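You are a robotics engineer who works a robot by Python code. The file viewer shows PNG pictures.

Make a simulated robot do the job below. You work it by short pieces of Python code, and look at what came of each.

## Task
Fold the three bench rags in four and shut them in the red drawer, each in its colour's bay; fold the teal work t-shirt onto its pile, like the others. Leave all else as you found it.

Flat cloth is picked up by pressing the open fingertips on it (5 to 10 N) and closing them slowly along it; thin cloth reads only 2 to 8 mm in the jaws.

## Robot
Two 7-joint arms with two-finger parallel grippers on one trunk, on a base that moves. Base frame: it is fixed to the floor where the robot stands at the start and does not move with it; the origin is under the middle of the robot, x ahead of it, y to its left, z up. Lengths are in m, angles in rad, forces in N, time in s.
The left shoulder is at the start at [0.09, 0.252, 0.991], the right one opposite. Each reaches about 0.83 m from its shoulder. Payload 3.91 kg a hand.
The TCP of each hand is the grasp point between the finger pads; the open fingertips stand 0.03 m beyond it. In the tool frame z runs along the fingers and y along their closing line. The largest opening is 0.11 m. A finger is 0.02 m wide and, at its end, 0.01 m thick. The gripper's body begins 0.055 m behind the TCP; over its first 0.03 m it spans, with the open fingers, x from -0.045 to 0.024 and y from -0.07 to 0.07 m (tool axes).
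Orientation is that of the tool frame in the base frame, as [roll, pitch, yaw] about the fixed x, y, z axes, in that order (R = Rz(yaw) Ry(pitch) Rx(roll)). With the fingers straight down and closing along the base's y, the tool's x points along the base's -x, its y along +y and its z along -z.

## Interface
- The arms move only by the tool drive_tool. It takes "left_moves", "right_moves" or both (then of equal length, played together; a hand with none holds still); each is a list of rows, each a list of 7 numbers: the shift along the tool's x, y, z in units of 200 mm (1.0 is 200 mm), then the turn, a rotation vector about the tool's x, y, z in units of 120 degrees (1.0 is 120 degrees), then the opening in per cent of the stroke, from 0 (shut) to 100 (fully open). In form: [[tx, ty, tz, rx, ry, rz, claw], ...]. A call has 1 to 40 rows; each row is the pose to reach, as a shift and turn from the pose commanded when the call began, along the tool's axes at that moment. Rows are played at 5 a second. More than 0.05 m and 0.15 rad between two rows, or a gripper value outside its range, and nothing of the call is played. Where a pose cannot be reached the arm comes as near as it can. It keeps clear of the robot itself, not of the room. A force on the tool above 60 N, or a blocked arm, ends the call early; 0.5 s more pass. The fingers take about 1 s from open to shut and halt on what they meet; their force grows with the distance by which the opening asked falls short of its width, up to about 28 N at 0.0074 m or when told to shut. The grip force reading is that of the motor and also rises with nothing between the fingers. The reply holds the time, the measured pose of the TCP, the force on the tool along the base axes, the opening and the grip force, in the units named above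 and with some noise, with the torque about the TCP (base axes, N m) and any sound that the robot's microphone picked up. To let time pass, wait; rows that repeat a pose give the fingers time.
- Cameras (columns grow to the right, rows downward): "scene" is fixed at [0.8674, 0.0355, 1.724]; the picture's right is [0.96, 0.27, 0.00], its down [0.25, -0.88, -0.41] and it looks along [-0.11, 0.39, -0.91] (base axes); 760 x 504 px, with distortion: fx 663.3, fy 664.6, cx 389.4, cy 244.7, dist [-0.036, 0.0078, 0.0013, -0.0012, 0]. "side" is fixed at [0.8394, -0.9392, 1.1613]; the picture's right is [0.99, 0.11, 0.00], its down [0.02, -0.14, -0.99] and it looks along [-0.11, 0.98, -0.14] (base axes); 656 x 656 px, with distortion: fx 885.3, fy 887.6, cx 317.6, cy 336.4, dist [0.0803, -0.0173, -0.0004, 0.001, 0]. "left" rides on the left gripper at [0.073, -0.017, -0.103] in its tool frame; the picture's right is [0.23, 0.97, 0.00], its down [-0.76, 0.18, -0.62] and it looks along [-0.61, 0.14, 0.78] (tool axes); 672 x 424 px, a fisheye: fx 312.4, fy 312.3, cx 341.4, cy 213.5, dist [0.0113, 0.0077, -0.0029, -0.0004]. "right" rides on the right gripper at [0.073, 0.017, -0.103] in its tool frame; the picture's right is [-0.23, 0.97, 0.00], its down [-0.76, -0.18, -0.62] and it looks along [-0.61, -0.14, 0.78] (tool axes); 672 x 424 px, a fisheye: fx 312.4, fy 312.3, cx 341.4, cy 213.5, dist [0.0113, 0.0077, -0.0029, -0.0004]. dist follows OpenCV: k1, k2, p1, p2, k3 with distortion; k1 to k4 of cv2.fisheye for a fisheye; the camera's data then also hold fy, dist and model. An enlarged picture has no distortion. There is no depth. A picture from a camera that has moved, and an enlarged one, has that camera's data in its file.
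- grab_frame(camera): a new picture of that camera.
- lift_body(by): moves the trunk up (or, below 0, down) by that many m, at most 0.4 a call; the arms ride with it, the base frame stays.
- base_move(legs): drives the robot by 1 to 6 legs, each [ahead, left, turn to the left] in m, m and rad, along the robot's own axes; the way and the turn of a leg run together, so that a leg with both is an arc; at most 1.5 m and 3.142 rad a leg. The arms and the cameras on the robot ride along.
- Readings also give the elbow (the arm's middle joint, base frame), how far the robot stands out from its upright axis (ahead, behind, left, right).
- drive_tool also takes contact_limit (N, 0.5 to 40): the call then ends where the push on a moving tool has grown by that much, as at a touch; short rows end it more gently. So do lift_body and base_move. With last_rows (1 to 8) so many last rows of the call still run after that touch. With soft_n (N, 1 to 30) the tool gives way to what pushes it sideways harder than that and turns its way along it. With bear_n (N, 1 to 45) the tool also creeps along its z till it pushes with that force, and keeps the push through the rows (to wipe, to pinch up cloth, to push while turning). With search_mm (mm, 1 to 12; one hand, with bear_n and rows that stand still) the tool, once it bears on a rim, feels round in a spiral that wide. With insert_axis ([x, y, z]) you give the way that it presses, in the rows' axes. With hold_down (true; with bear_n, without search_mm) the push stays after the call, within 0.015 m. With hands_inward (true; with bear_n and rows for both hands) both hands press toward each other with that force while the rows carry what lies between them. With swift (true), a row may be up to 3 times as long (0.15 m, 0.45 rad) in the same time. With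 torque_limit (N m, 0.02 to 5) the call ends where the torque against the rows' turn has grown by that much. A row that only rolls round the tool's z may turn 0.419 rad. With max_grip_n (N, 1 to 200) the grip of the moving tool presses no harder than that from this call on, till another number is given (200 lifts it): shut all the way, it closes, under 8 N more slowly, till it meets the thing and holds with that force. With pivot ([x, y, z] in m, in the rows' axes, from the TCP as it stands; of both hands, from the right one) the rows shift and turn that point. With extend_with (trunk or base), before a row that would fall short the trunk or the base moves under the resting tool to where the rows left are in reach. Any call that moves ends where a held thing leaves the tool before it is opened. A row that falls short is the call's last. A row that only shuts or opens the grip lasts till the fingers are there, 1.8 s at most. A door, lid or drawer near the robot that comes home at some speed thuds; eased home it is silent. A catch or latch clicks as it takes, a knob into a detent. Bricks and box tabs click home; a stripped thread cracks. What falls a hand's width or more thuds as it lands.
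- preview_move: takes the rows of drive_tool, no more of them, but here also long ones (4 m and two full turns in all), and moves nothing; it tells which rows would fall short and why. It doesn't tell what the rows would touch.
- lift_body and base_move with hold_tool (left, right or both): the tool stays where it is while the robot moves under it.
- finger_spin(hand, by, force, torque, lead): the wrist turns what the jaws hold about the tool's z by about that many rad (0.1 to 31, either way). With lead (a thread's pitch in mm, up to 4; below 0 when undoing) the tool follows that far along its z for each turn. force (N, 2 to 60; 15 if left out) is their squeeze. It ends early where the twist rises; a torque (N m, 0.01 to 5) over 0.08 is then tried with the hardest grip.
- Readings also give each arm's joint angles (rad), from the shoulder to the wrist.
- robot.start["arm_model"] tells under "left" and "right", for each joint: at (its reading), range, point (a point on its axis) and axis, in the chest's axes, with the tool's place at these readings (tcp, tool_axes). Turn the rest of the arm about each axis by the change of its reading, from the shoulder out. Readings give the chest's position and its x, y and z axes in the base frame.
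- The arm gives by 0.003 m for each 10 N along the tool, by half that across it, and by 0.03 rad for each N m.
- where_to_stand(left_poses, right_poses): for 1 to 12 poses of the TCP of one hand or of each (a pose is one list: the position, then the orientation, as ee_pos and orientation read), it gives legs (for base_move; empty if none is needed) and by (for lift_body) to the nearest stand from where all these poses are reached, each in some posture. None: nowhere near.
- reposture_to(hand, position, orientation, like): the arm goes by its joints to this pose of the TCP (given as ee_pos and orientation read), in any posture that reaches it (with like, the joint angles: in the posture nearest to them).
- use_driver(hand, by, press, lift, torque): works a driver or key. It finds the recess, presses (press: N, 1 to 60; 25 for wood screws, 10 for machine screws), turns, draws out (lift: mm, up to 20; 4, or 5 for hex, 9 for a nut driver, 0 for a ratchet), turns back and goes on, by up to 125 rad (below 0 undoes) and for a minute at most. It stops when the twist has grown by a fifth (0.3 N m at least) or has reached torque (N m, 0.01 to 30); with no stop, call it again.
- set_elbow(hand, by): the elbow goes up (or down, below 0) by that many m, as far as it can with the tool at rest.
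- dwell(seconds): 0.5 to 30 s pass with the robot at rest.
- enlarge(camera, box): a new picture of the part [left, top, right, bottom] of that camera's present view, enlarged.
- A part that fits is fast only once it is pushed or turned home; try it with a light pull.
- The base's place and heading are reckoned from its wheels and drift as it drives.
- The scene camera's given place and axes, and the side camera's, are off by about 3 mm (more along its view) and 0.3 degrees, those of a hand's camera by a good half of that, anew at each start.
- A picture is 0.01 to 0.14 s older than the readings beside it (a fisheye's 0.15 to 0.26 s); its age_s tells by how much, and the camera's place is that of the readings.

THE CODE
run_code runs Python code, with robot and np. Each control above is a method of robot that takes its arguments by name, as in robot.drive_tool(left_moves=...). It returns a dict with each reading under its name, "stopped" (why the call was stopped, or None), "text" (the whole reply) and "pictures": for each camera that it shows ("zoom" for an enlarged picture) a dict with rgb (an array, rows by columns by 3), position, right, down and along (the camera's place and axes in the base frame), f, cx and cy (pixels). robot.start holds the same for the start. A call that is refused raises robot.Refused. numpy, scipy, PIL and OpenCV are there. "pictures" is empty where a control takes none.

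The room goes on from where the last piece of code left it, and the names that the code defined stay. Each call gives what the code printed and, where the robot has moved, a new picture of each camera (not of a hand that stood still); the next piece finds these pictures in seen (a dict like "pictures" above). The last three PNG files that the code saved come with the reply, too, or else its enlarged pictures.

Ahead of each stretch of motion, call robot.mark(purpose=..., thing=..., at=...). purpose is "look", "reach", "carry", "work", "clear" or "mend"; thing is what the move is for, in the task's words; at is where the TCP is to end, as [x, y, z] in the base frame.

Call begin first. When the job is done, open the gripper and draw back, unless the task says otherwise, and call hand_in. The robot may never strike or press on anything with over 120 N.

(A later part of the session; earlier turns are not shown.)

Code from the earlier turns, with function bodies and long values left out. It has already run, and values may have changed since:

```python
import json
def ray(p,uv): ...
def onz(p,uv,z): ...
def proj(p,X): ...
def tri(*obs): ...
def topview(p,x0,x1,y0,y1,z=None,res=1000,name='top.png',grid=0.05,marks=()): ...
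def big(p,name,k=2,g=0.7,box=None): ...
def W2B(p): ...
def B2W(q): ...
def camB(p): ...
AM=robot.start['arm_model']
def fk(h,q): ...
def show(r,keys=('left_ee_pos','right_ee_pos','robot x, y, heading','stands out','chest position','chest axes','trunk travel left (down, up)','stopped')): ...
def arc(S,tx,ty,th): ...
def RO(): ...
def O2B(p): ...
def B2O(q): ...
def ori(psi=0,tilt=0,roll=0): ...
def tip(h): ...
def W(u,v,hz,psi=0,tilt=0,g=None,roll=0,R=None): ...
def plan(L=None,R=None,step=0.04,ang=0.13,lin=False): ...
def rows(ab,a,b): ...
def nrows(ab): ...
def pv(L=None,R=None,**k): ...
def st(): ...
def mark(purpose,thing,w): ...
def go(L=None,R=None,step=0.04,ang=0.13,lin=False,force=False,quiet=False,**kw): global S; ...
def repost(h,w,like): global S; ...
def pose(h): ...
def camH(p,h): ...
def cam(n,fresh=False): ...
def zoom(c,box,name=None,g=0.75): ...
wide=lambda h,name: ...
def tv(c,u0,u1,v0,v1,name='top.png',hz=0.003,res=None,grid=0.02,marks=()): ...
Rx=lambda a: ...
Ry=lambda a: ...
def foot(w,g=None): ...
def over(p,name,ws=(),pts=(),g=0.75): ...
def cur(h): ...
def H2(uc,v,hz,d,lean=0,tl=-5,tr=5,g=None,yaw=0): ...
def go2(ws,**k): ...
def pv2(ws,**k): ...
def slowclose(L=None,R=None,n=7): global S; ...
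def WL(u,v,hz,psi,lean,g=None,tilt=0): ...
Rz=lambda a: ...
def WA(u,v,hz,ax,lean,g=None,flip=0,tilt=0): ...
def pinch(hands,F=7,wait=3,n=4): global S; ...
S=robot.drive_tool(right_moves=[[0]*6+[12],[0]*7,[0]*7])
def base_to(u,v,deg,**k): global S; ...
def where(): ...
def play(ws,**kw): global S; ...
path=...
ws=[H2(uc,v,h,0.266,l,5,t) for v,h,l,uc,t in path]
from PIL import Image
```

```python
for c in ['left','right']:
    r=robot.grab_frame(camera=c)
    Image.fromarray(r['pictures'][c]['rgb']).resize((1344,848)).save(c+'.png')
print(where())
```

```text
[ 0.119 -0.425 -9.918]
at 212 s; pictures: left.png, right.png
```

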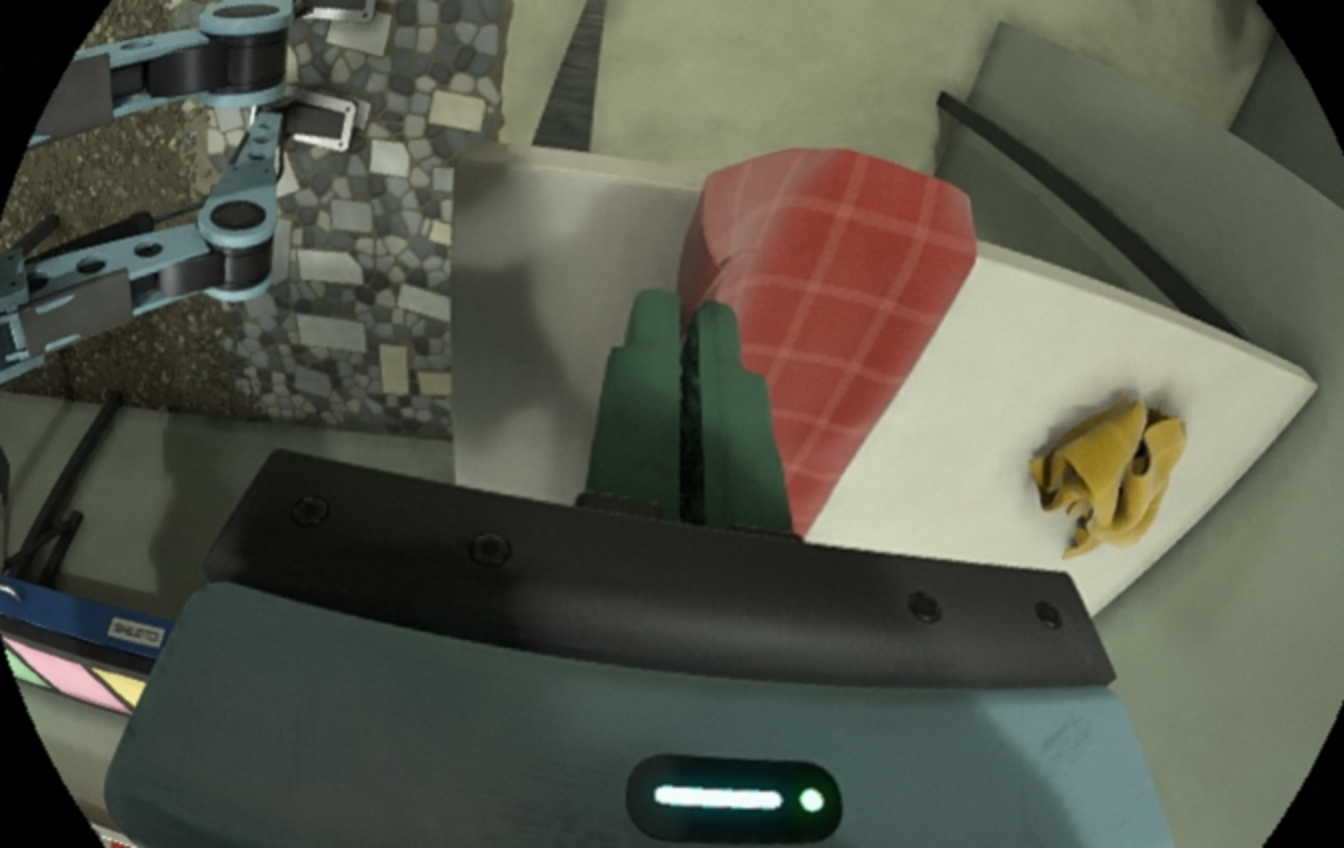

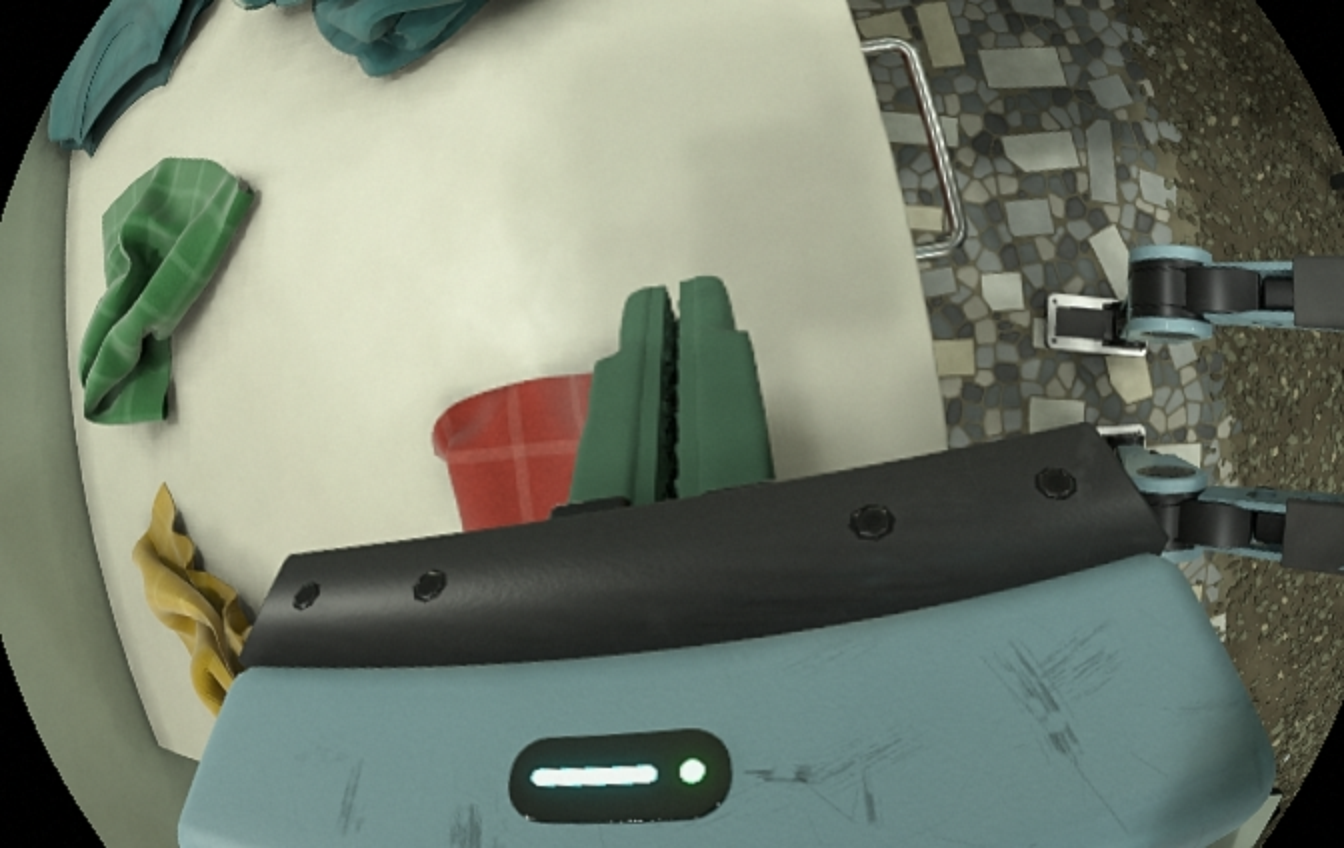

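```python
print(S.keys())
print(S['text'])
print(json.dumps(AM)[:3000] if isinstance(AM,dict) else AM)
```

```text
dict_keys(['stopped', 'text', 'clock', 'left_ee_pos', 'left_orientation', 'left_wrist_force', 'left_torque', 'left_width', 'left_finger_force', 'left_joint angles', 'left_elbow', 'right_ee_pos', 'right_orientation', 'right_wrist_force', 'right_torque', 'right_width', 'right_finger_force', 'right_joint angles', 'right_elbow', "left joints allow a turn about the tool's z of", "right joints allow a turn about the tool's z of", 'trunk travel left (down, up)', 'robot x, y, heading', 'stands out', 'chest position', 'chest axes', 'pictures'])
clock: 211.6
left_ee_pos: [0.4364, 0.2654, 0.9377]
left_orientation: [3.032, 0.087, -3.033]
left_wrist_force: [1.1, -2.2, 1.7]
left_torque: [0.31, 0.1, 0.03]
left_width: 0.0023
left_finger_force: 28.0
left_joint angles: [2.091, 0.949, -1.449, 2.094, 1.539, -1.559, -0.262]
left_elbow: [0.148, 0.104, 1.0931]
right_ee_pos: [0.6953, 0.2921, 0.932]
right_orientation: [-3.012, -0.607, 0.047]
right_wrist_force: [0.5, -0.3, 0.9]
right_torque: [-0.08, 0.09, -0.15]
right_width: 0.002
right_finger_force: 27.7
right_joint angles: [2.416, -0.051, -1.969, 1.468, 1.658, -1.765, -0.3]
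right_elbow: [0.8659, 0.167, 1.183]
left joints allow a turn about the tool's z of: [2.618, -3.142]
right joints allow a turn about the tool's z of: [3.316, -2.618]
trunk travel left (down, up): [-0.356, 0.158]
robot x, y, heading: [0.6404, -0.2132, 1.514]
stands out: [0.55, 0.3, 0.57, 0.31]
chest position: [0.6409, -0.1575, 1.1018]
chest axes: [[0.0454, 0.8618, -0.5051], [-0.9986, 0.0526, 0.0], [0.0266, 0.5044, 0.863]]
{"left": {"at": [1.27776, 1.2802, -0.31172, 2.12895, 1.55945, -1.99718, 0.69516], "range": [[-1.15192, 2.96706], [-0.40143, 2.56563], [-2.56563, 2.56563], [0.03491, 2.51327], [-2.86234, 2.86234], [-2.00713, 2.00713], [-3.00197, 3.00197]], "point": [[0.02, 0.182, 0.0], [0.02, 0.252, 0.0], [0.0474, 0.3477, -0.0083], [0.128, 0.5682, -0.0028], [0.1759, 0.534, 0.0815], [0.2442, 0.4124, 0.237], [0.2763, 0.4124, 0.1924]], "axis": [[0.0, -1.0, 0.0], [0.2889, 0.0, 0.9574], [-0.2744, -0.9581, 0.0828], [0.7844, -0.2728, -0.5571], [-0.3266, 0.5819, -0.7448], [-0.5183, -0.7692, -0.3737], [-0.5844, -0.0004, 0.8114]], "slides": [false, false, false, false, false, false, false], "tcp": [0.3552, 0.4125, 0.0829], "tool_axes": [[-0.8114, -0.002, -0.5844], [-0.0019, 1.0, -0.0009], [0.5844, 0.0004, -0.8114]]}, "right": {"at": [2.26282, 0.12305, -1.14633, 1.5029, -1.54147, 2.01498, -1.74428], "range": [[-1.15192, 2.96706], [-0.40143, 2.56563], [-2.56563, 2.56563], [0.03491, 2.51327], [-2.86234, 2.86234], [-2.00713, 2.00713], [-3.00197, 3.00197]], "point": [[0.02, -0.182, 0.0], [0.02, -0.252, 0.0], [0.0963, -0.2643, 0.0632], [0.269, -0.2657, 0.2224], [0.28, -0.1834, 0.2829], [0.254, 0.0034, 0.3729], [0.2866, 0.0028, 0.3286]], "axis": [[0.0, -1.0, 0.0], [0.6381, 0.0, -0.7699], [0.7641, -0.1227, 0.6333], [-0.6204, -0.4088, 0.6693], [-0.1245, 0.8939, 0.4306], [-0.7922, 0.1717, -0.5856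], [0.593, -0.0104, -0.8052]], "slides": [false, false, false, false, false, false, false], "tcp": [0.3666, 0.0014, 0.2199], "tool_axes": [[-0.8052, -0.0009, -0.593], [0.0055, 0.9999, -0.0089], [0.593, -0.0104, -0.8052]]}}
at 212 s; pictures: none, as the robot has not moved
```

```python
def PR(uc,v,h,lean,g=None,d=0.266): return H2(uc,v,h,d,lean,tl=5,tr=-35,g=g)
print(np.round(PR(0.1205,0.075,0.11,6)[0][0]-pose('left')[0],4),np.round(PR(0.1205,0.075,0.11,6)[1][0]-pose('right')[0],4))
for nm,ws in {
 'high.05':[PR(0.14,0.06,0.2,22),PR(0.16,0.05,0.29,38)],
 'high.09':[PR(0.14,0.08,0.2,22),PR(0.16,0.09,0.29,38)],
 'front':[PR(0.14,0.0,0.16,10),PR(0.16,-0.07,0.21,15)],
 'front2':[PR(0.14,0.0,0.16,10),PR(0.16,-0.07,0.21,30)],
 'lay.30':[PR(0.16,0.15,0.15,25),PR(0.16,0.30,0.012,20)],
 'lay.33':[PR(0.16,0.15,0.15,25),PR(0.16,0.33,0.012,30)],
 'lay.27':[PR(0.16,0.15,0.15,15),PR(0.16,0.27,0.012,10)],
 }.items():
    print(nm,pv2(ws))
```

```text
[0.0005 0.0001 0.    ] [-0.0004  0.0002  0.0004]
high.05 (5, 'every row is in reach')
high.09 (5, 'every row is in reach')
front (5, 'every row is in reach')
front2 (6, 'left hand would fall short: row 5, 6 (row 5: joint 4 at its end (1 is at the shoulder); short by 0.025 m and 0.087 rad; no clear posture reaches the last pose from here; it does with the base -0.071 m ahead and 0.071 to the left; it does with the tool turned by [-0.524, -0.035, -0.035] rad about the base axes; with extend_with the robot looks for a place from which the rows are in reach)')
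lay.30 (10, "right hand would fall short: row 9, 10 (row 9: the arm would meet the robot's body; short by 0.035 m and 0.017 rad; no clear posture reaches the last pose from here; it does with the base 0.1 m ahead and 0.0 to the left; it does with the tool turned by [0.262, 0.314, 0.332] rad about the base axes; with extend_with the robot looks for a place from which the rows are in reach)")
lay.33 (10, "right hand would fall short: row 9, 10 (row 9: the arm would meet the robot's body; short by 0.037 m and 0.017 rad; no clear posture reaches the last pose from here; it does with the base 0.1 m ahead and 0.0 to the left; with extend_with the robot looks for a place from which the rows are in reach)")
lay.27 (9, "right hand would fall short: row 7, 8, 9 (row 7: the arm would meet the robot's body; short by 0.01 m and 0.0 rad; no clear posture reaches the last pose from here; it does with the base 0.1 m ahead and 0.0 to the left; it does with the tool turned by [0.436, 0.0, 0.297] rad about the base axes; with extend_with the robot looks for a place from which the rows are in reach)")
at 212 s; pictures: scene, side
```

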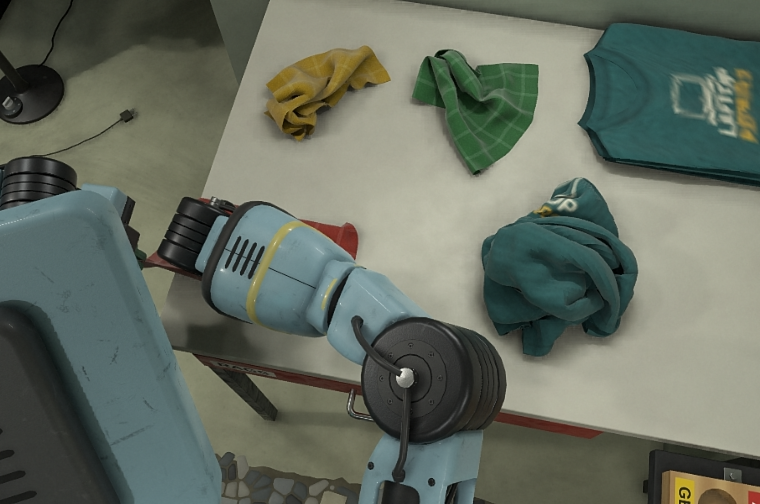

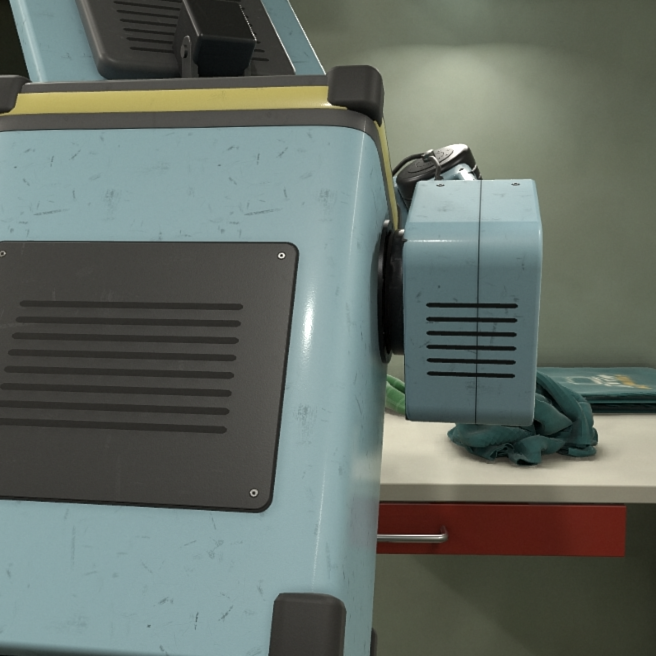

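```python
ws=[PR(0.14,0.0,0.16,10),PR(0.155,-0.07,0.21,15)]
mark('mend','red rag',ws[-1][0])
go2(ws,step=0.035)
for c in ['left','right']:
    r=robot.grab_frame(camera=c)
    Image.fromarray(r['pictures'][c]['rgb']).save(c+'.png')
```

```text
PREVIEW left hand would fall short: row 6 (row 6: joint 4 at its end (1 is at the shoulder); short by 0.008 m and 0.017 rad; the last pose is in reach with the trunk moved by -0.05 m; with extend_with the robot looks for a place from which the rows are in reach)
Traceback (most recent call last):
  File "code88", line 3, in <module>
    go2(ws,step=0.035)
    ~~~^^^^^^^^^^^^^^^
  File "code34", line 6, in go2
    def go2(ws,**k): return go([w[0] for w in ws],[w[1] for w in ws],**k)
                            ~~^^^^^^^^^^^^^^^^^^^^^^^^^^^^^^^^^^^^^^^^^^^
  File "code15", line 9, in go
    if not force: raise RuntimeError('not in reach')
                  ^^^^^^^^^^^^^^^^^^^^^^^^^^^^^^^^^^
RuntimeError: not in reach
at 212 s; pictures: scene, side
```

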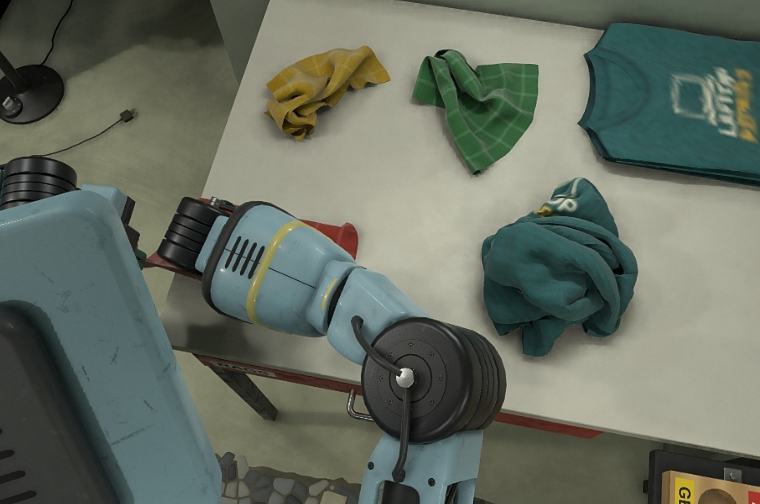

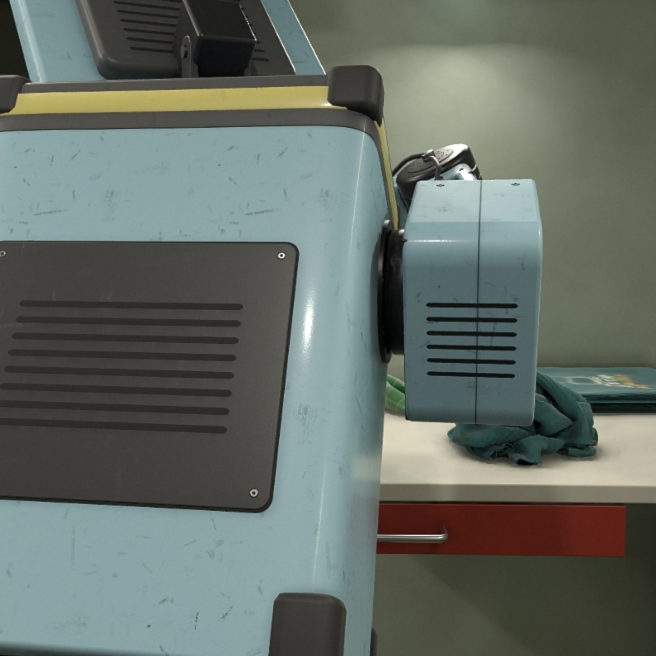

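```python
ws=[PR(0.14,0.0,0.165,8),PR(0.16,-0.06,0.22,10)]
print(pv2(ws,step=0.035))
mark('mend','red rag',ws[-1][0])
go2(ws,step=0.035)
```

```text
(6, 'every row is in reach')
left tip [ 0.0268 -0.0588  0.2197] z [ 0.09  0.17 -0.98] y [-0.    0.99  0.17] w 0.0023 gf 27.5 F [ 1.4 -2.3  1.7] elb [-0.3  -0.04  1.16] q [ 2.35  0.82 -1.25  2.42  1.88 -1.72  0.24]
right tip [ 0.2922 -0.0591  0.2204] z [ 0.57  0.14 -0.81] y [ 0.   -0.99 -0.17] w 0.002 gf 27.8 F [-0.  -0.3  0.7] elb [ 0.45 -0.14  1.29] q [ 2.75  0.18 -1.82  2.05  1.94 -1.82  0.  ]
t 213.6 stopped None {"left joints allow a turn about the tool's z of": [3.316, -2.793], "right joints allow a turn about the tool's z of": [0.873, -2.967]}
at 214 s; pictures: scene, right, left, side
```

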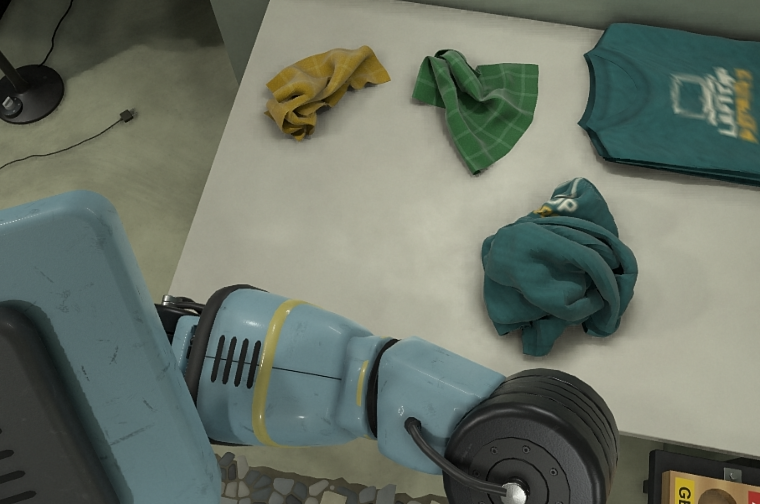

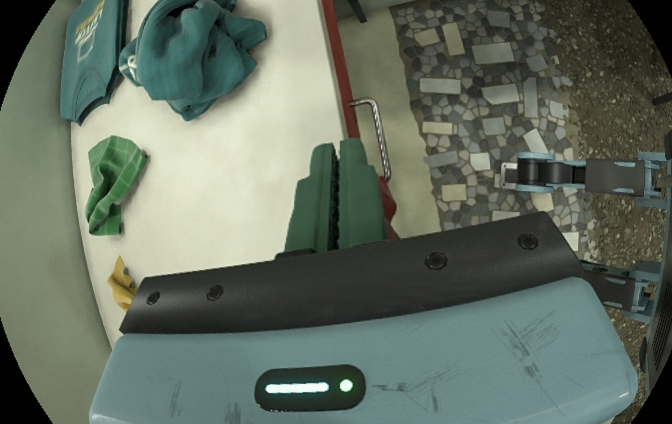

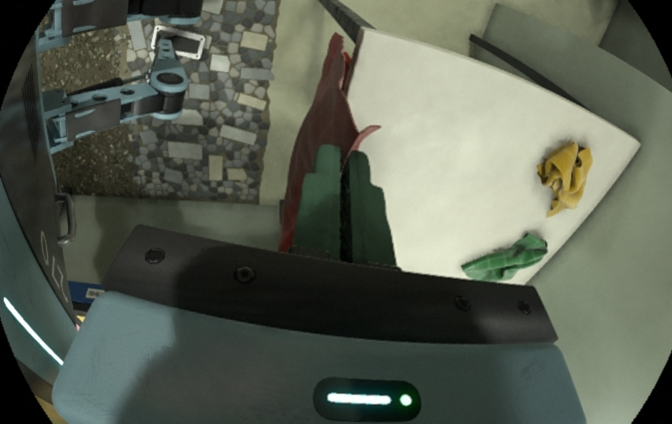

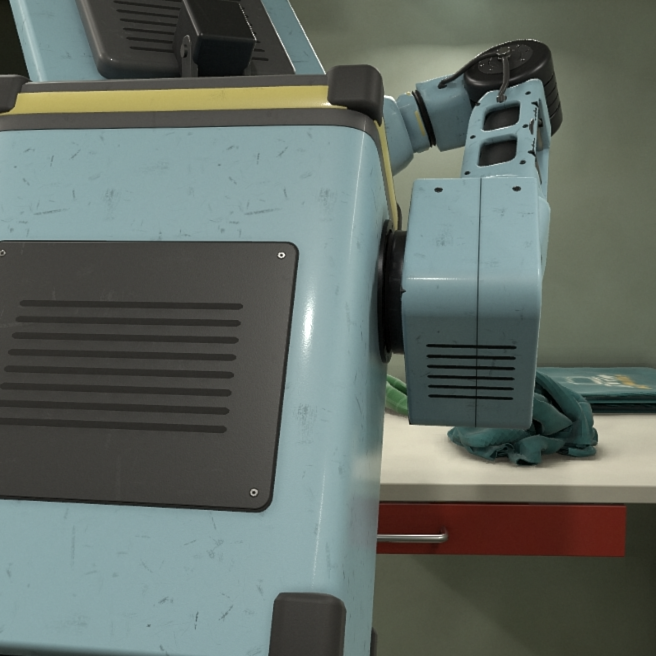

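```python
ws=[PR(0.155,0.02,0.17,10),PR(0.155,0.09,0.10,10),PR(0.155,0.155,0.04,10)]
mark('mend','red rag',PR(0.155,0.26,0.012,10)[0])
go2(ws,step=0.035)
w=where();base_to(w[0],w[1]+0.10,w[2]);st()
```

```text
left tip [0.022  0.1554 0.0409] z [ 0.09  0.18 -0.98] y [0.01 0.98 0.18] w 0.0023 gf 28.0 F [ 0.8 -2.7  1.5] elb [-0.28 -0.02  1.06] q [ 1.97  0.78 -1.52  1.8   1.34 -1.42 -0.37]
right tip [0.2879 0.1545 0.0404] z [ 0.58  0.15 -0.8 ] y [ 0.01 -0.98 -0.18] w 0.002 gf 27.8 F [ 0.6 -0.8  0.5] elb [ 0.37 -0.06  1.14] q [ 2.28 -0.1  -2.13  1.18  1.53 -1.58 -0.45]
t 217.9 stopped None {"left joints allow a turn about the tool's z of": [2.618, -3.665], "right joints allow a turn about the tool's z of": [3.491, -2.443]}
base [ 0.116 -0.325 -9.689] None None
left tip [0.0225 0.2559 0.0408] z [ 0.09  0.18 -0.98] y [0.01 0.98 0.18] w 0.0023 gf 28.0 F [ 0.8 -2.1  1.7] elb [-0.29  0.08  1.06] q [ 1.97  0.77 -1.52  1.8   1.34 -1.42 -0.37]
right tip [0.2889 0.2546 0.0399] z [ 0.57  0.14 -0.81] y [ 0.   -0.98 -0.17] w 0.002 gf 28.2 F [ 0.9 -0.5  0.5] elb [0.37 0.04 1.14] q [ 2.29 -0.1  -2.13  1.18  1.53 -1.58 -0.45]
t 219.8 stopped None {}
at 220 s; pictures: scene, right, left, side
```

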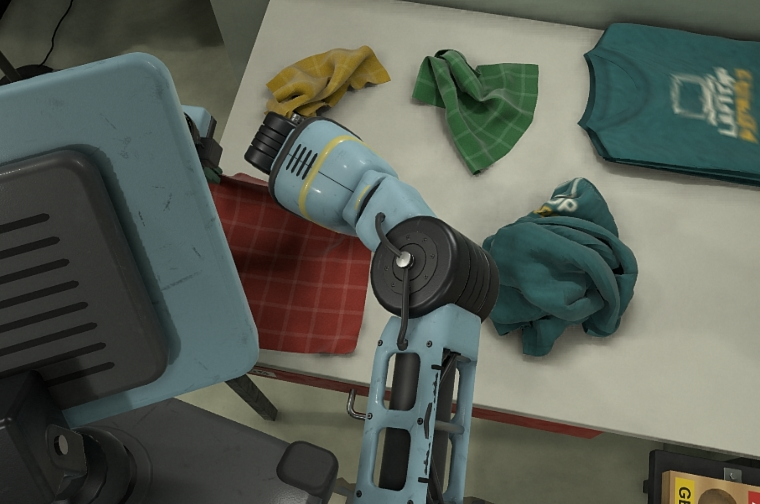

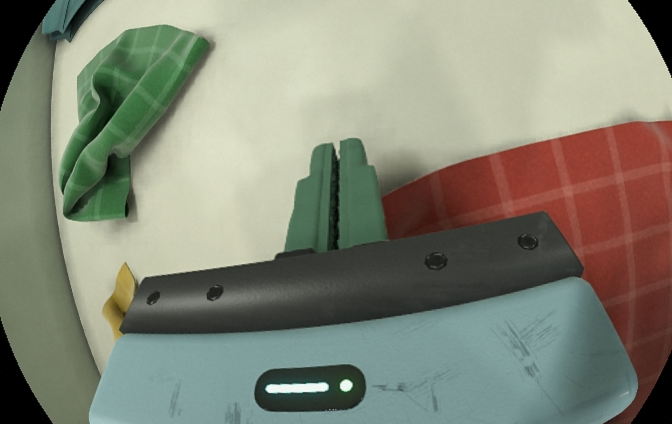

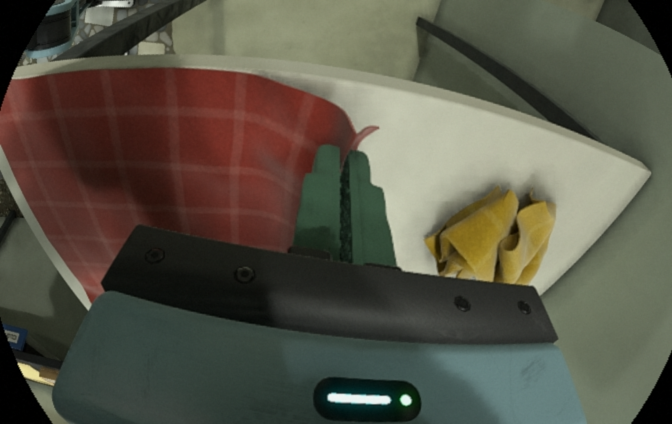

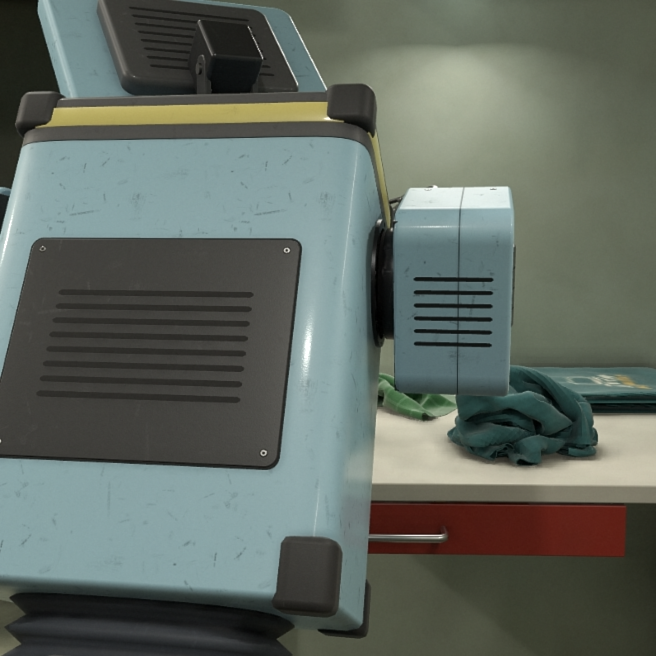

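```python
tv('scene',-0.05,0.35,-0.05,0.35,'a.png');tv('left',-0.05,0.35,-0.05,0.35,'b.png');tv('right',-0.05,0.35,-0.05,0.35,'c.png');
```

```text
at 220 s; pictures: a.png, b.png, c.png
```

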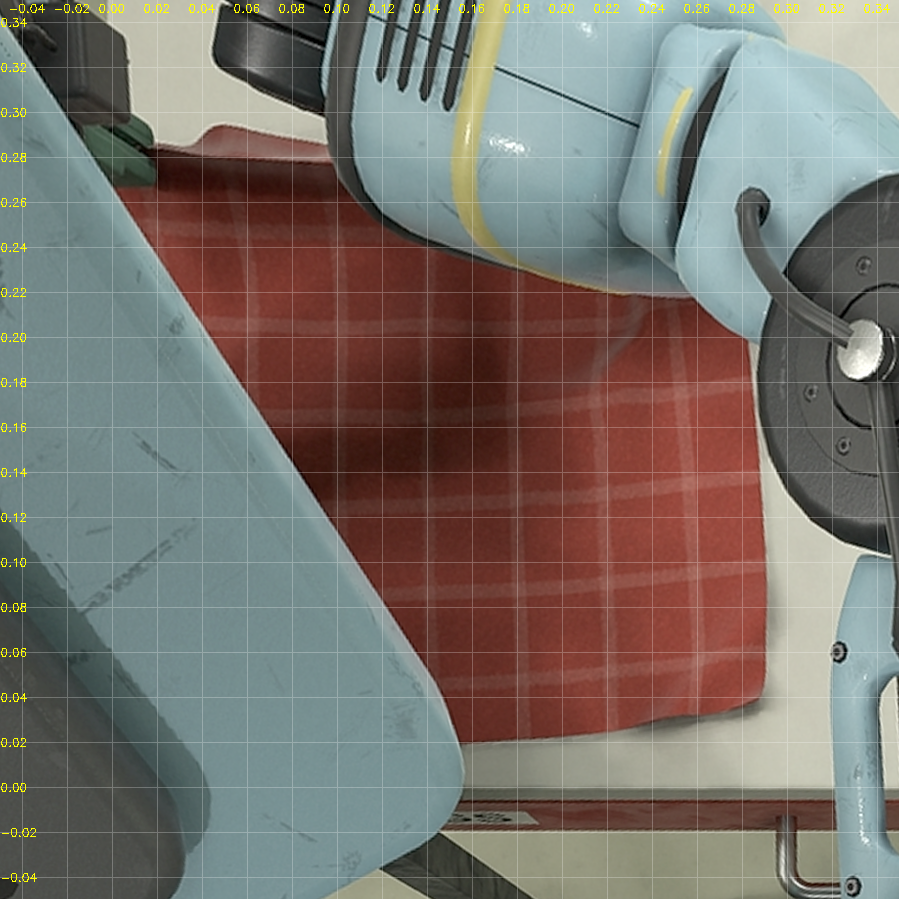

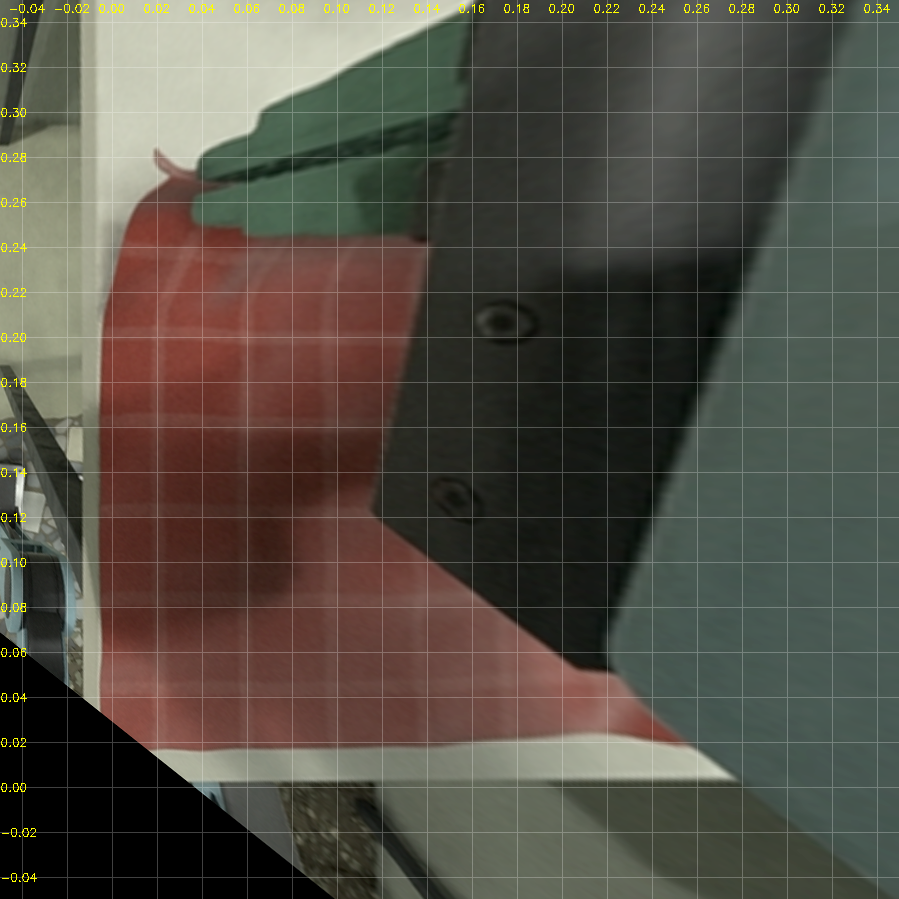

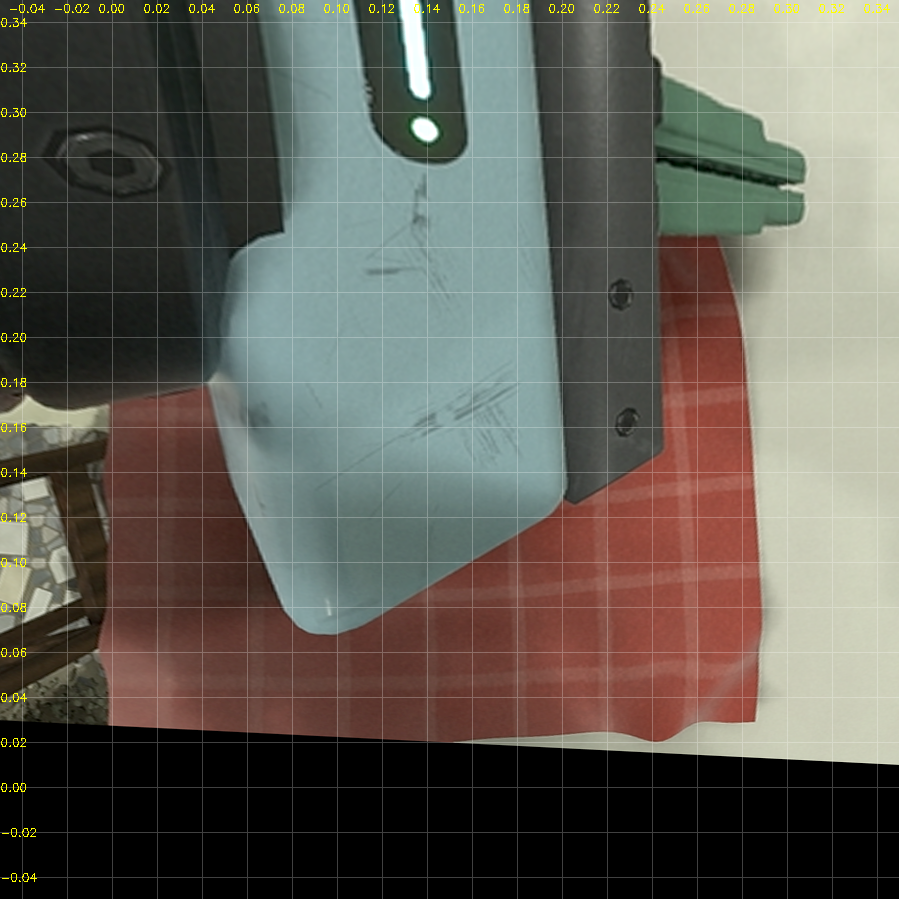

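```python
ws=[PR(0.155,0.259,0.014,8),PR(0.155,0.260,0.016,8,g=0.028),
    (WL(0.018,0.255,0.055,-90,5,g=0.044),WL(0.285,0.255,0.06,90,5,g=0.044,tilt=-22)),
    (WL(0.012,0.162,0.06,-90,0,g=0.044),WL(0.266,0.172,0.06,90,0,g=0.044))]
print(pv2(ws))
mark('reach','red rag',ws[-1][0])
go2(ws,step=[0.02,0.02,0.03,0.04])
tv('left',-0.05,0.2,0.0,0.32,'b.png');tv('right',0.1,0.35,0.0,0.32,'c.png');tv('scene',-0.05,0.35,-0.05,0.35,'a.png');
```

```text
(7, 'every row is in reach')
left tip [0.012  0.1601 0.0605] z [-0.  0. -1.] y [0. 1. 0.] w 0.0444 gf 0.2 F [-0.  -2.1  1.8] elb [-0.3   0.07  1.07] q [ 2.02  0.81 -1.51  2.02  1.52 -1.6  -0.19]
right tip [0.2662 0.1713 0.0613] z [-0.  0. -1.] y [-0. -1. -0.] w 0.0435 gf 0.1 F [ 0.9 -0.6  0.6] elb [0.51 0.   1.15] q [ 2.3   0.34 -1.86  1.65  1.74 -1.33 -0.48]
t 222.6 stopped None {"left joints allow a turn about the tool's z of": [2.793, -3.142], "right joints allow a turn about the tool's z of": [3.84, -2.443]}
at 223 s; pictures: scene, right, left, side, b.png, c.png, a.png
```

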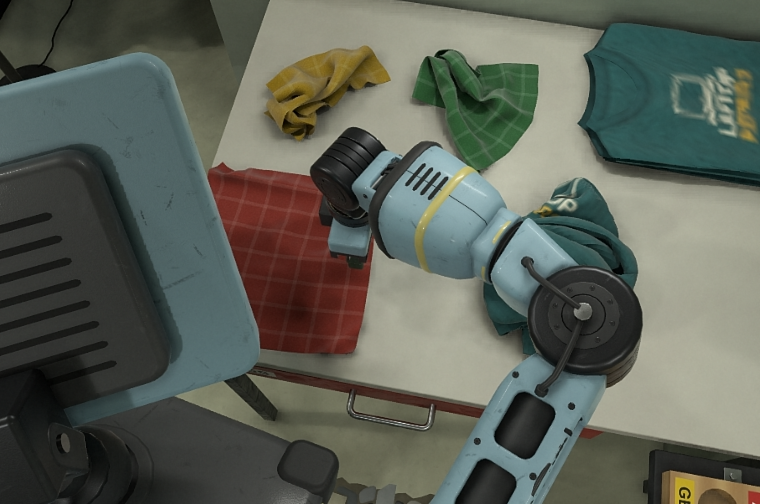

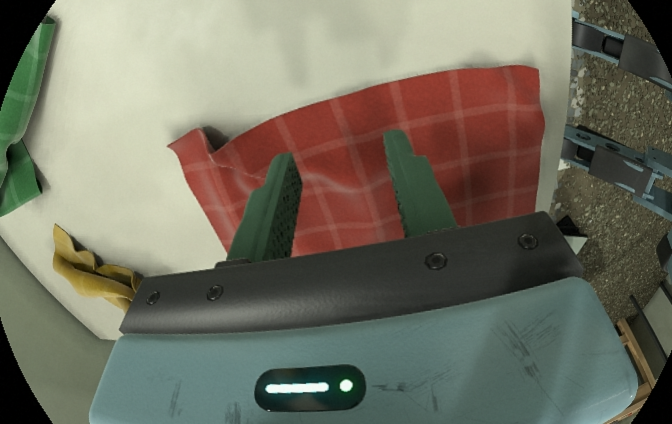

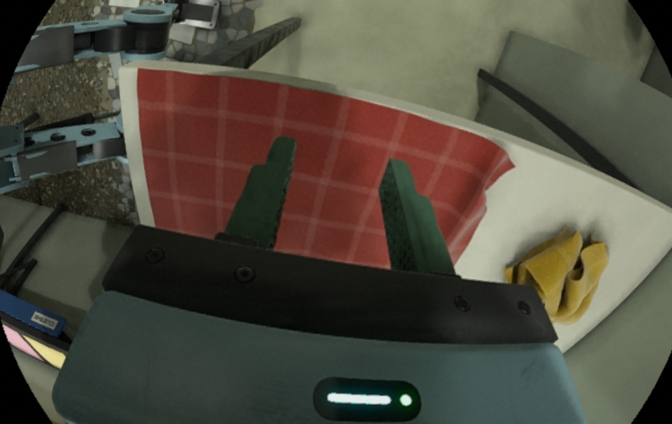

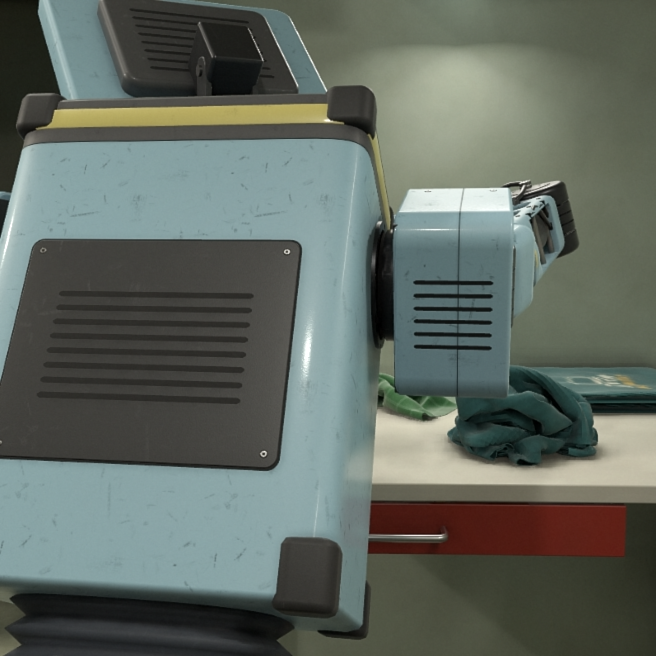

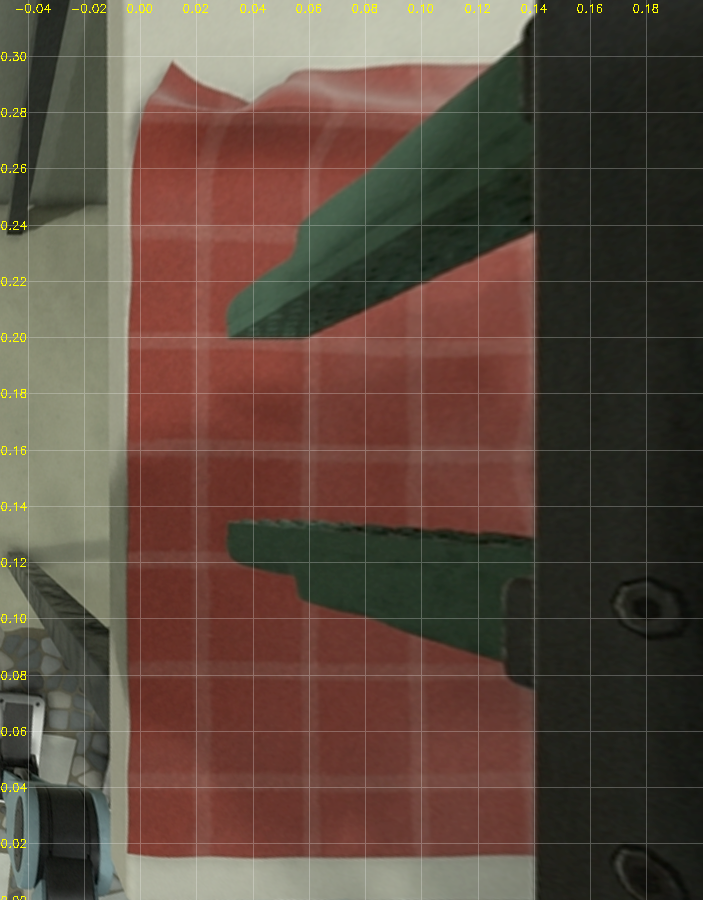

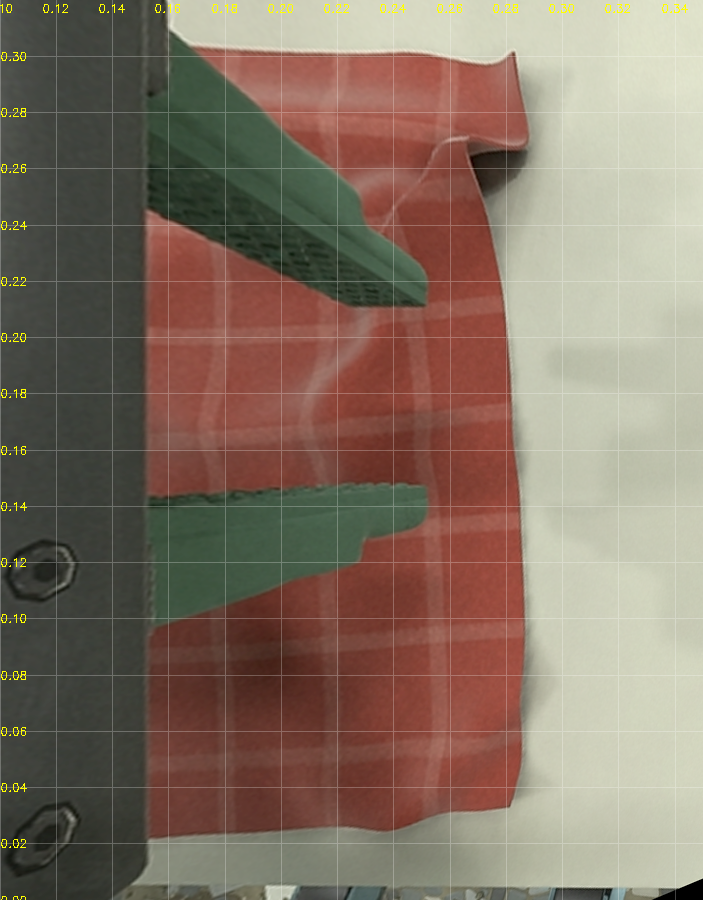

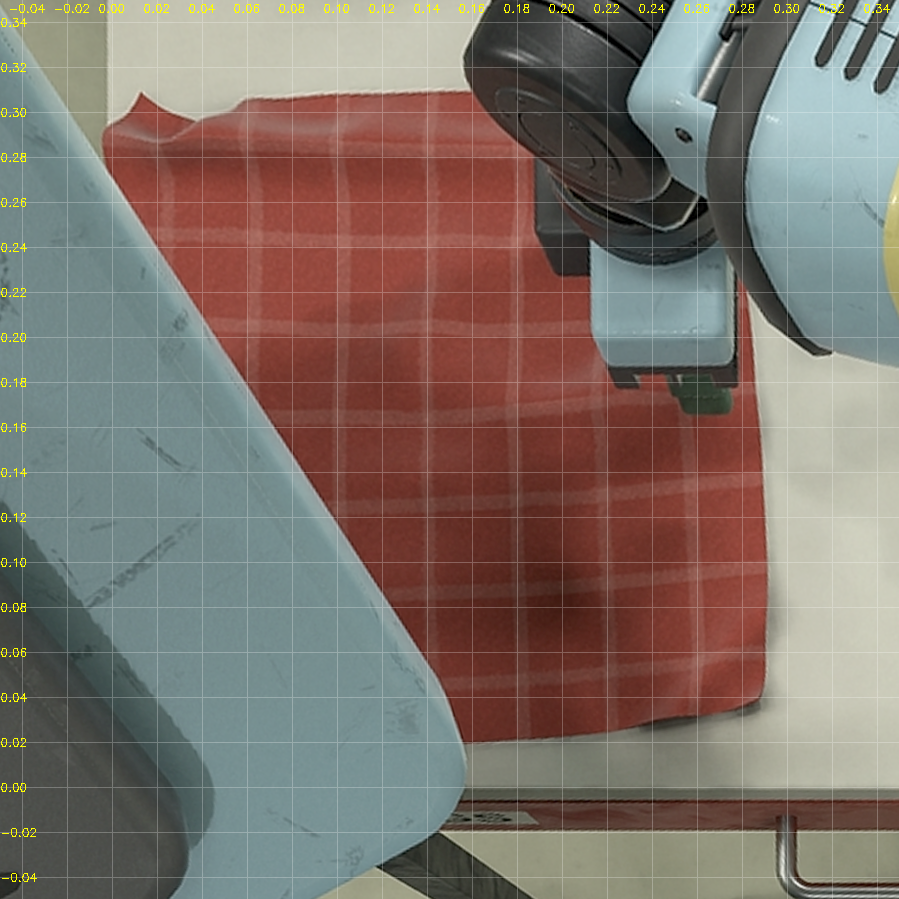

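```python
ws=[(WL(0.012,0.1615,0.005,-90,0,g=0.044),WL(0.265,0.172,0.005,93,0,g=0.044))]
mark('reach','red rag',ws[-1][0])
go2(ws,step=0.025,quiet=True)
mark('work','red rag',ws[-1][0])
pinch(['left','right'],F=7)
```

```text
left tip [0.0126 0.1621 0.0015] z [ 0.  0. -1.] y [0. 1. 0.] w 0.0035 gf 3.2 F [ 0.  -2.4  7.6] elb [-0.3   0.07  1.04] q [ 1.91  0.8  -1.55  1.99  1.4  -1.51 -0.21]
right tip [0.2644 0.1728 0.0029] z [ 0.  0. -1.] y [ 0.05 -1.   -0.  ] w 0.0023 gf 27.9 F [1.2 0.4 6.4] elb [0.51 0.01 1.11] q [ 2.21  0.31 -1.92  1.62  1.66 -1.26 -0.52]
t 231.5 stopped None {'left_mean force': [0.35, -2.12, 6.32], 'right_mean force': [1.26, 0.3, 6.8], "left joints allow a turn about the tool's z of": [2.793, -3.142], "right joints allow a turn about the tool's z of": [3.491, -2.443]}
at 232 s; pictures: scene, right, left, side
```

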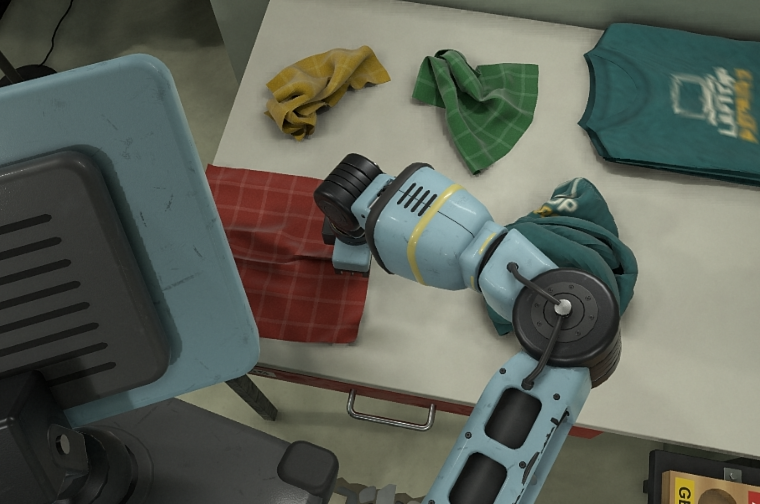

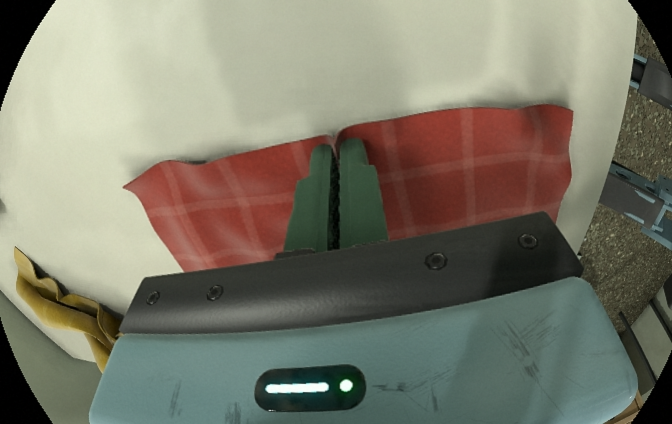

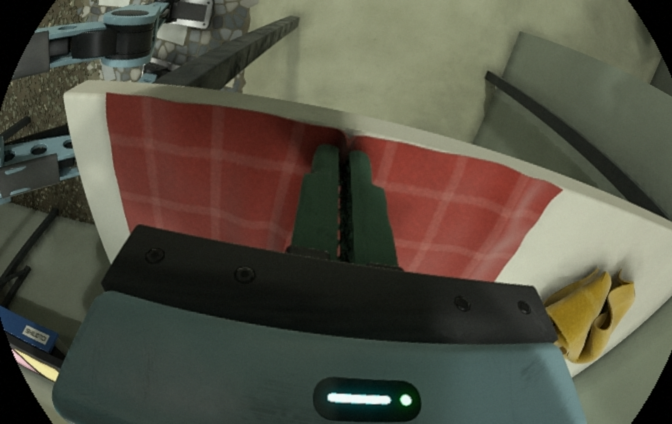

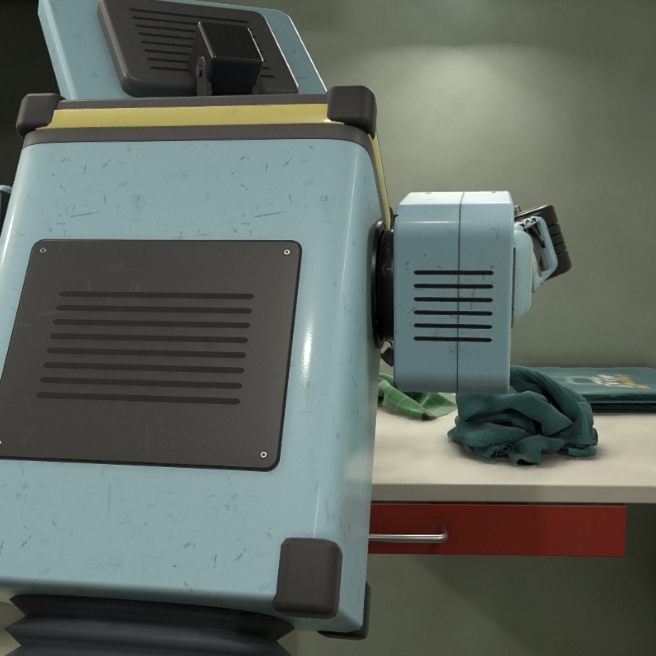

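```python
r=robot.grab_frame(camera='left');print(r.keys());print(r['text'][:600])
```

```text
dict_keys(['stopped', 'text', 'taken', 'pictures'])
taken
at 232 s; pictures: none, as the robot has not moved
```

```python
S=robot.drive_tool(left_moves=[[0,0,-0.003/0.2,0,0,0,0]]*2,right_moves=[[0,0,-0.003/0.2,0,0,0,0]]*2);st()
```

```text
left tip [0.0125 0.162  0.0016] z [ 0.  0. -1.] y [0. 1. 0.] w 0.0023 gf 28.1 F [ 0.4 -2.2  3.9] elb [-0.3   0.07  1.04] q [ 1.91  0.81 -1.55  2.    1.4  -1.51 -0.21]
right tip [0.2645 0.1723 0.0031] z [ 0.01 -0.   -1.  ] y [ 0.05 -1.    0.  ] w 0.0023 gf 28.4 F [ 0.9 -0.2  2.6] elb [0.51 0.01 1.11] q [ 2.21  0.31 -1.92  1.62  1.66 -1.26 -0.52]
t 233.1 stopped None {"left joints allow a turn about the tool's z of": [2.793, -3.142], "right joints allow a turn about the tool's z of": [3.491, -2.443]}
at 233 s; pictures: scene, side
```

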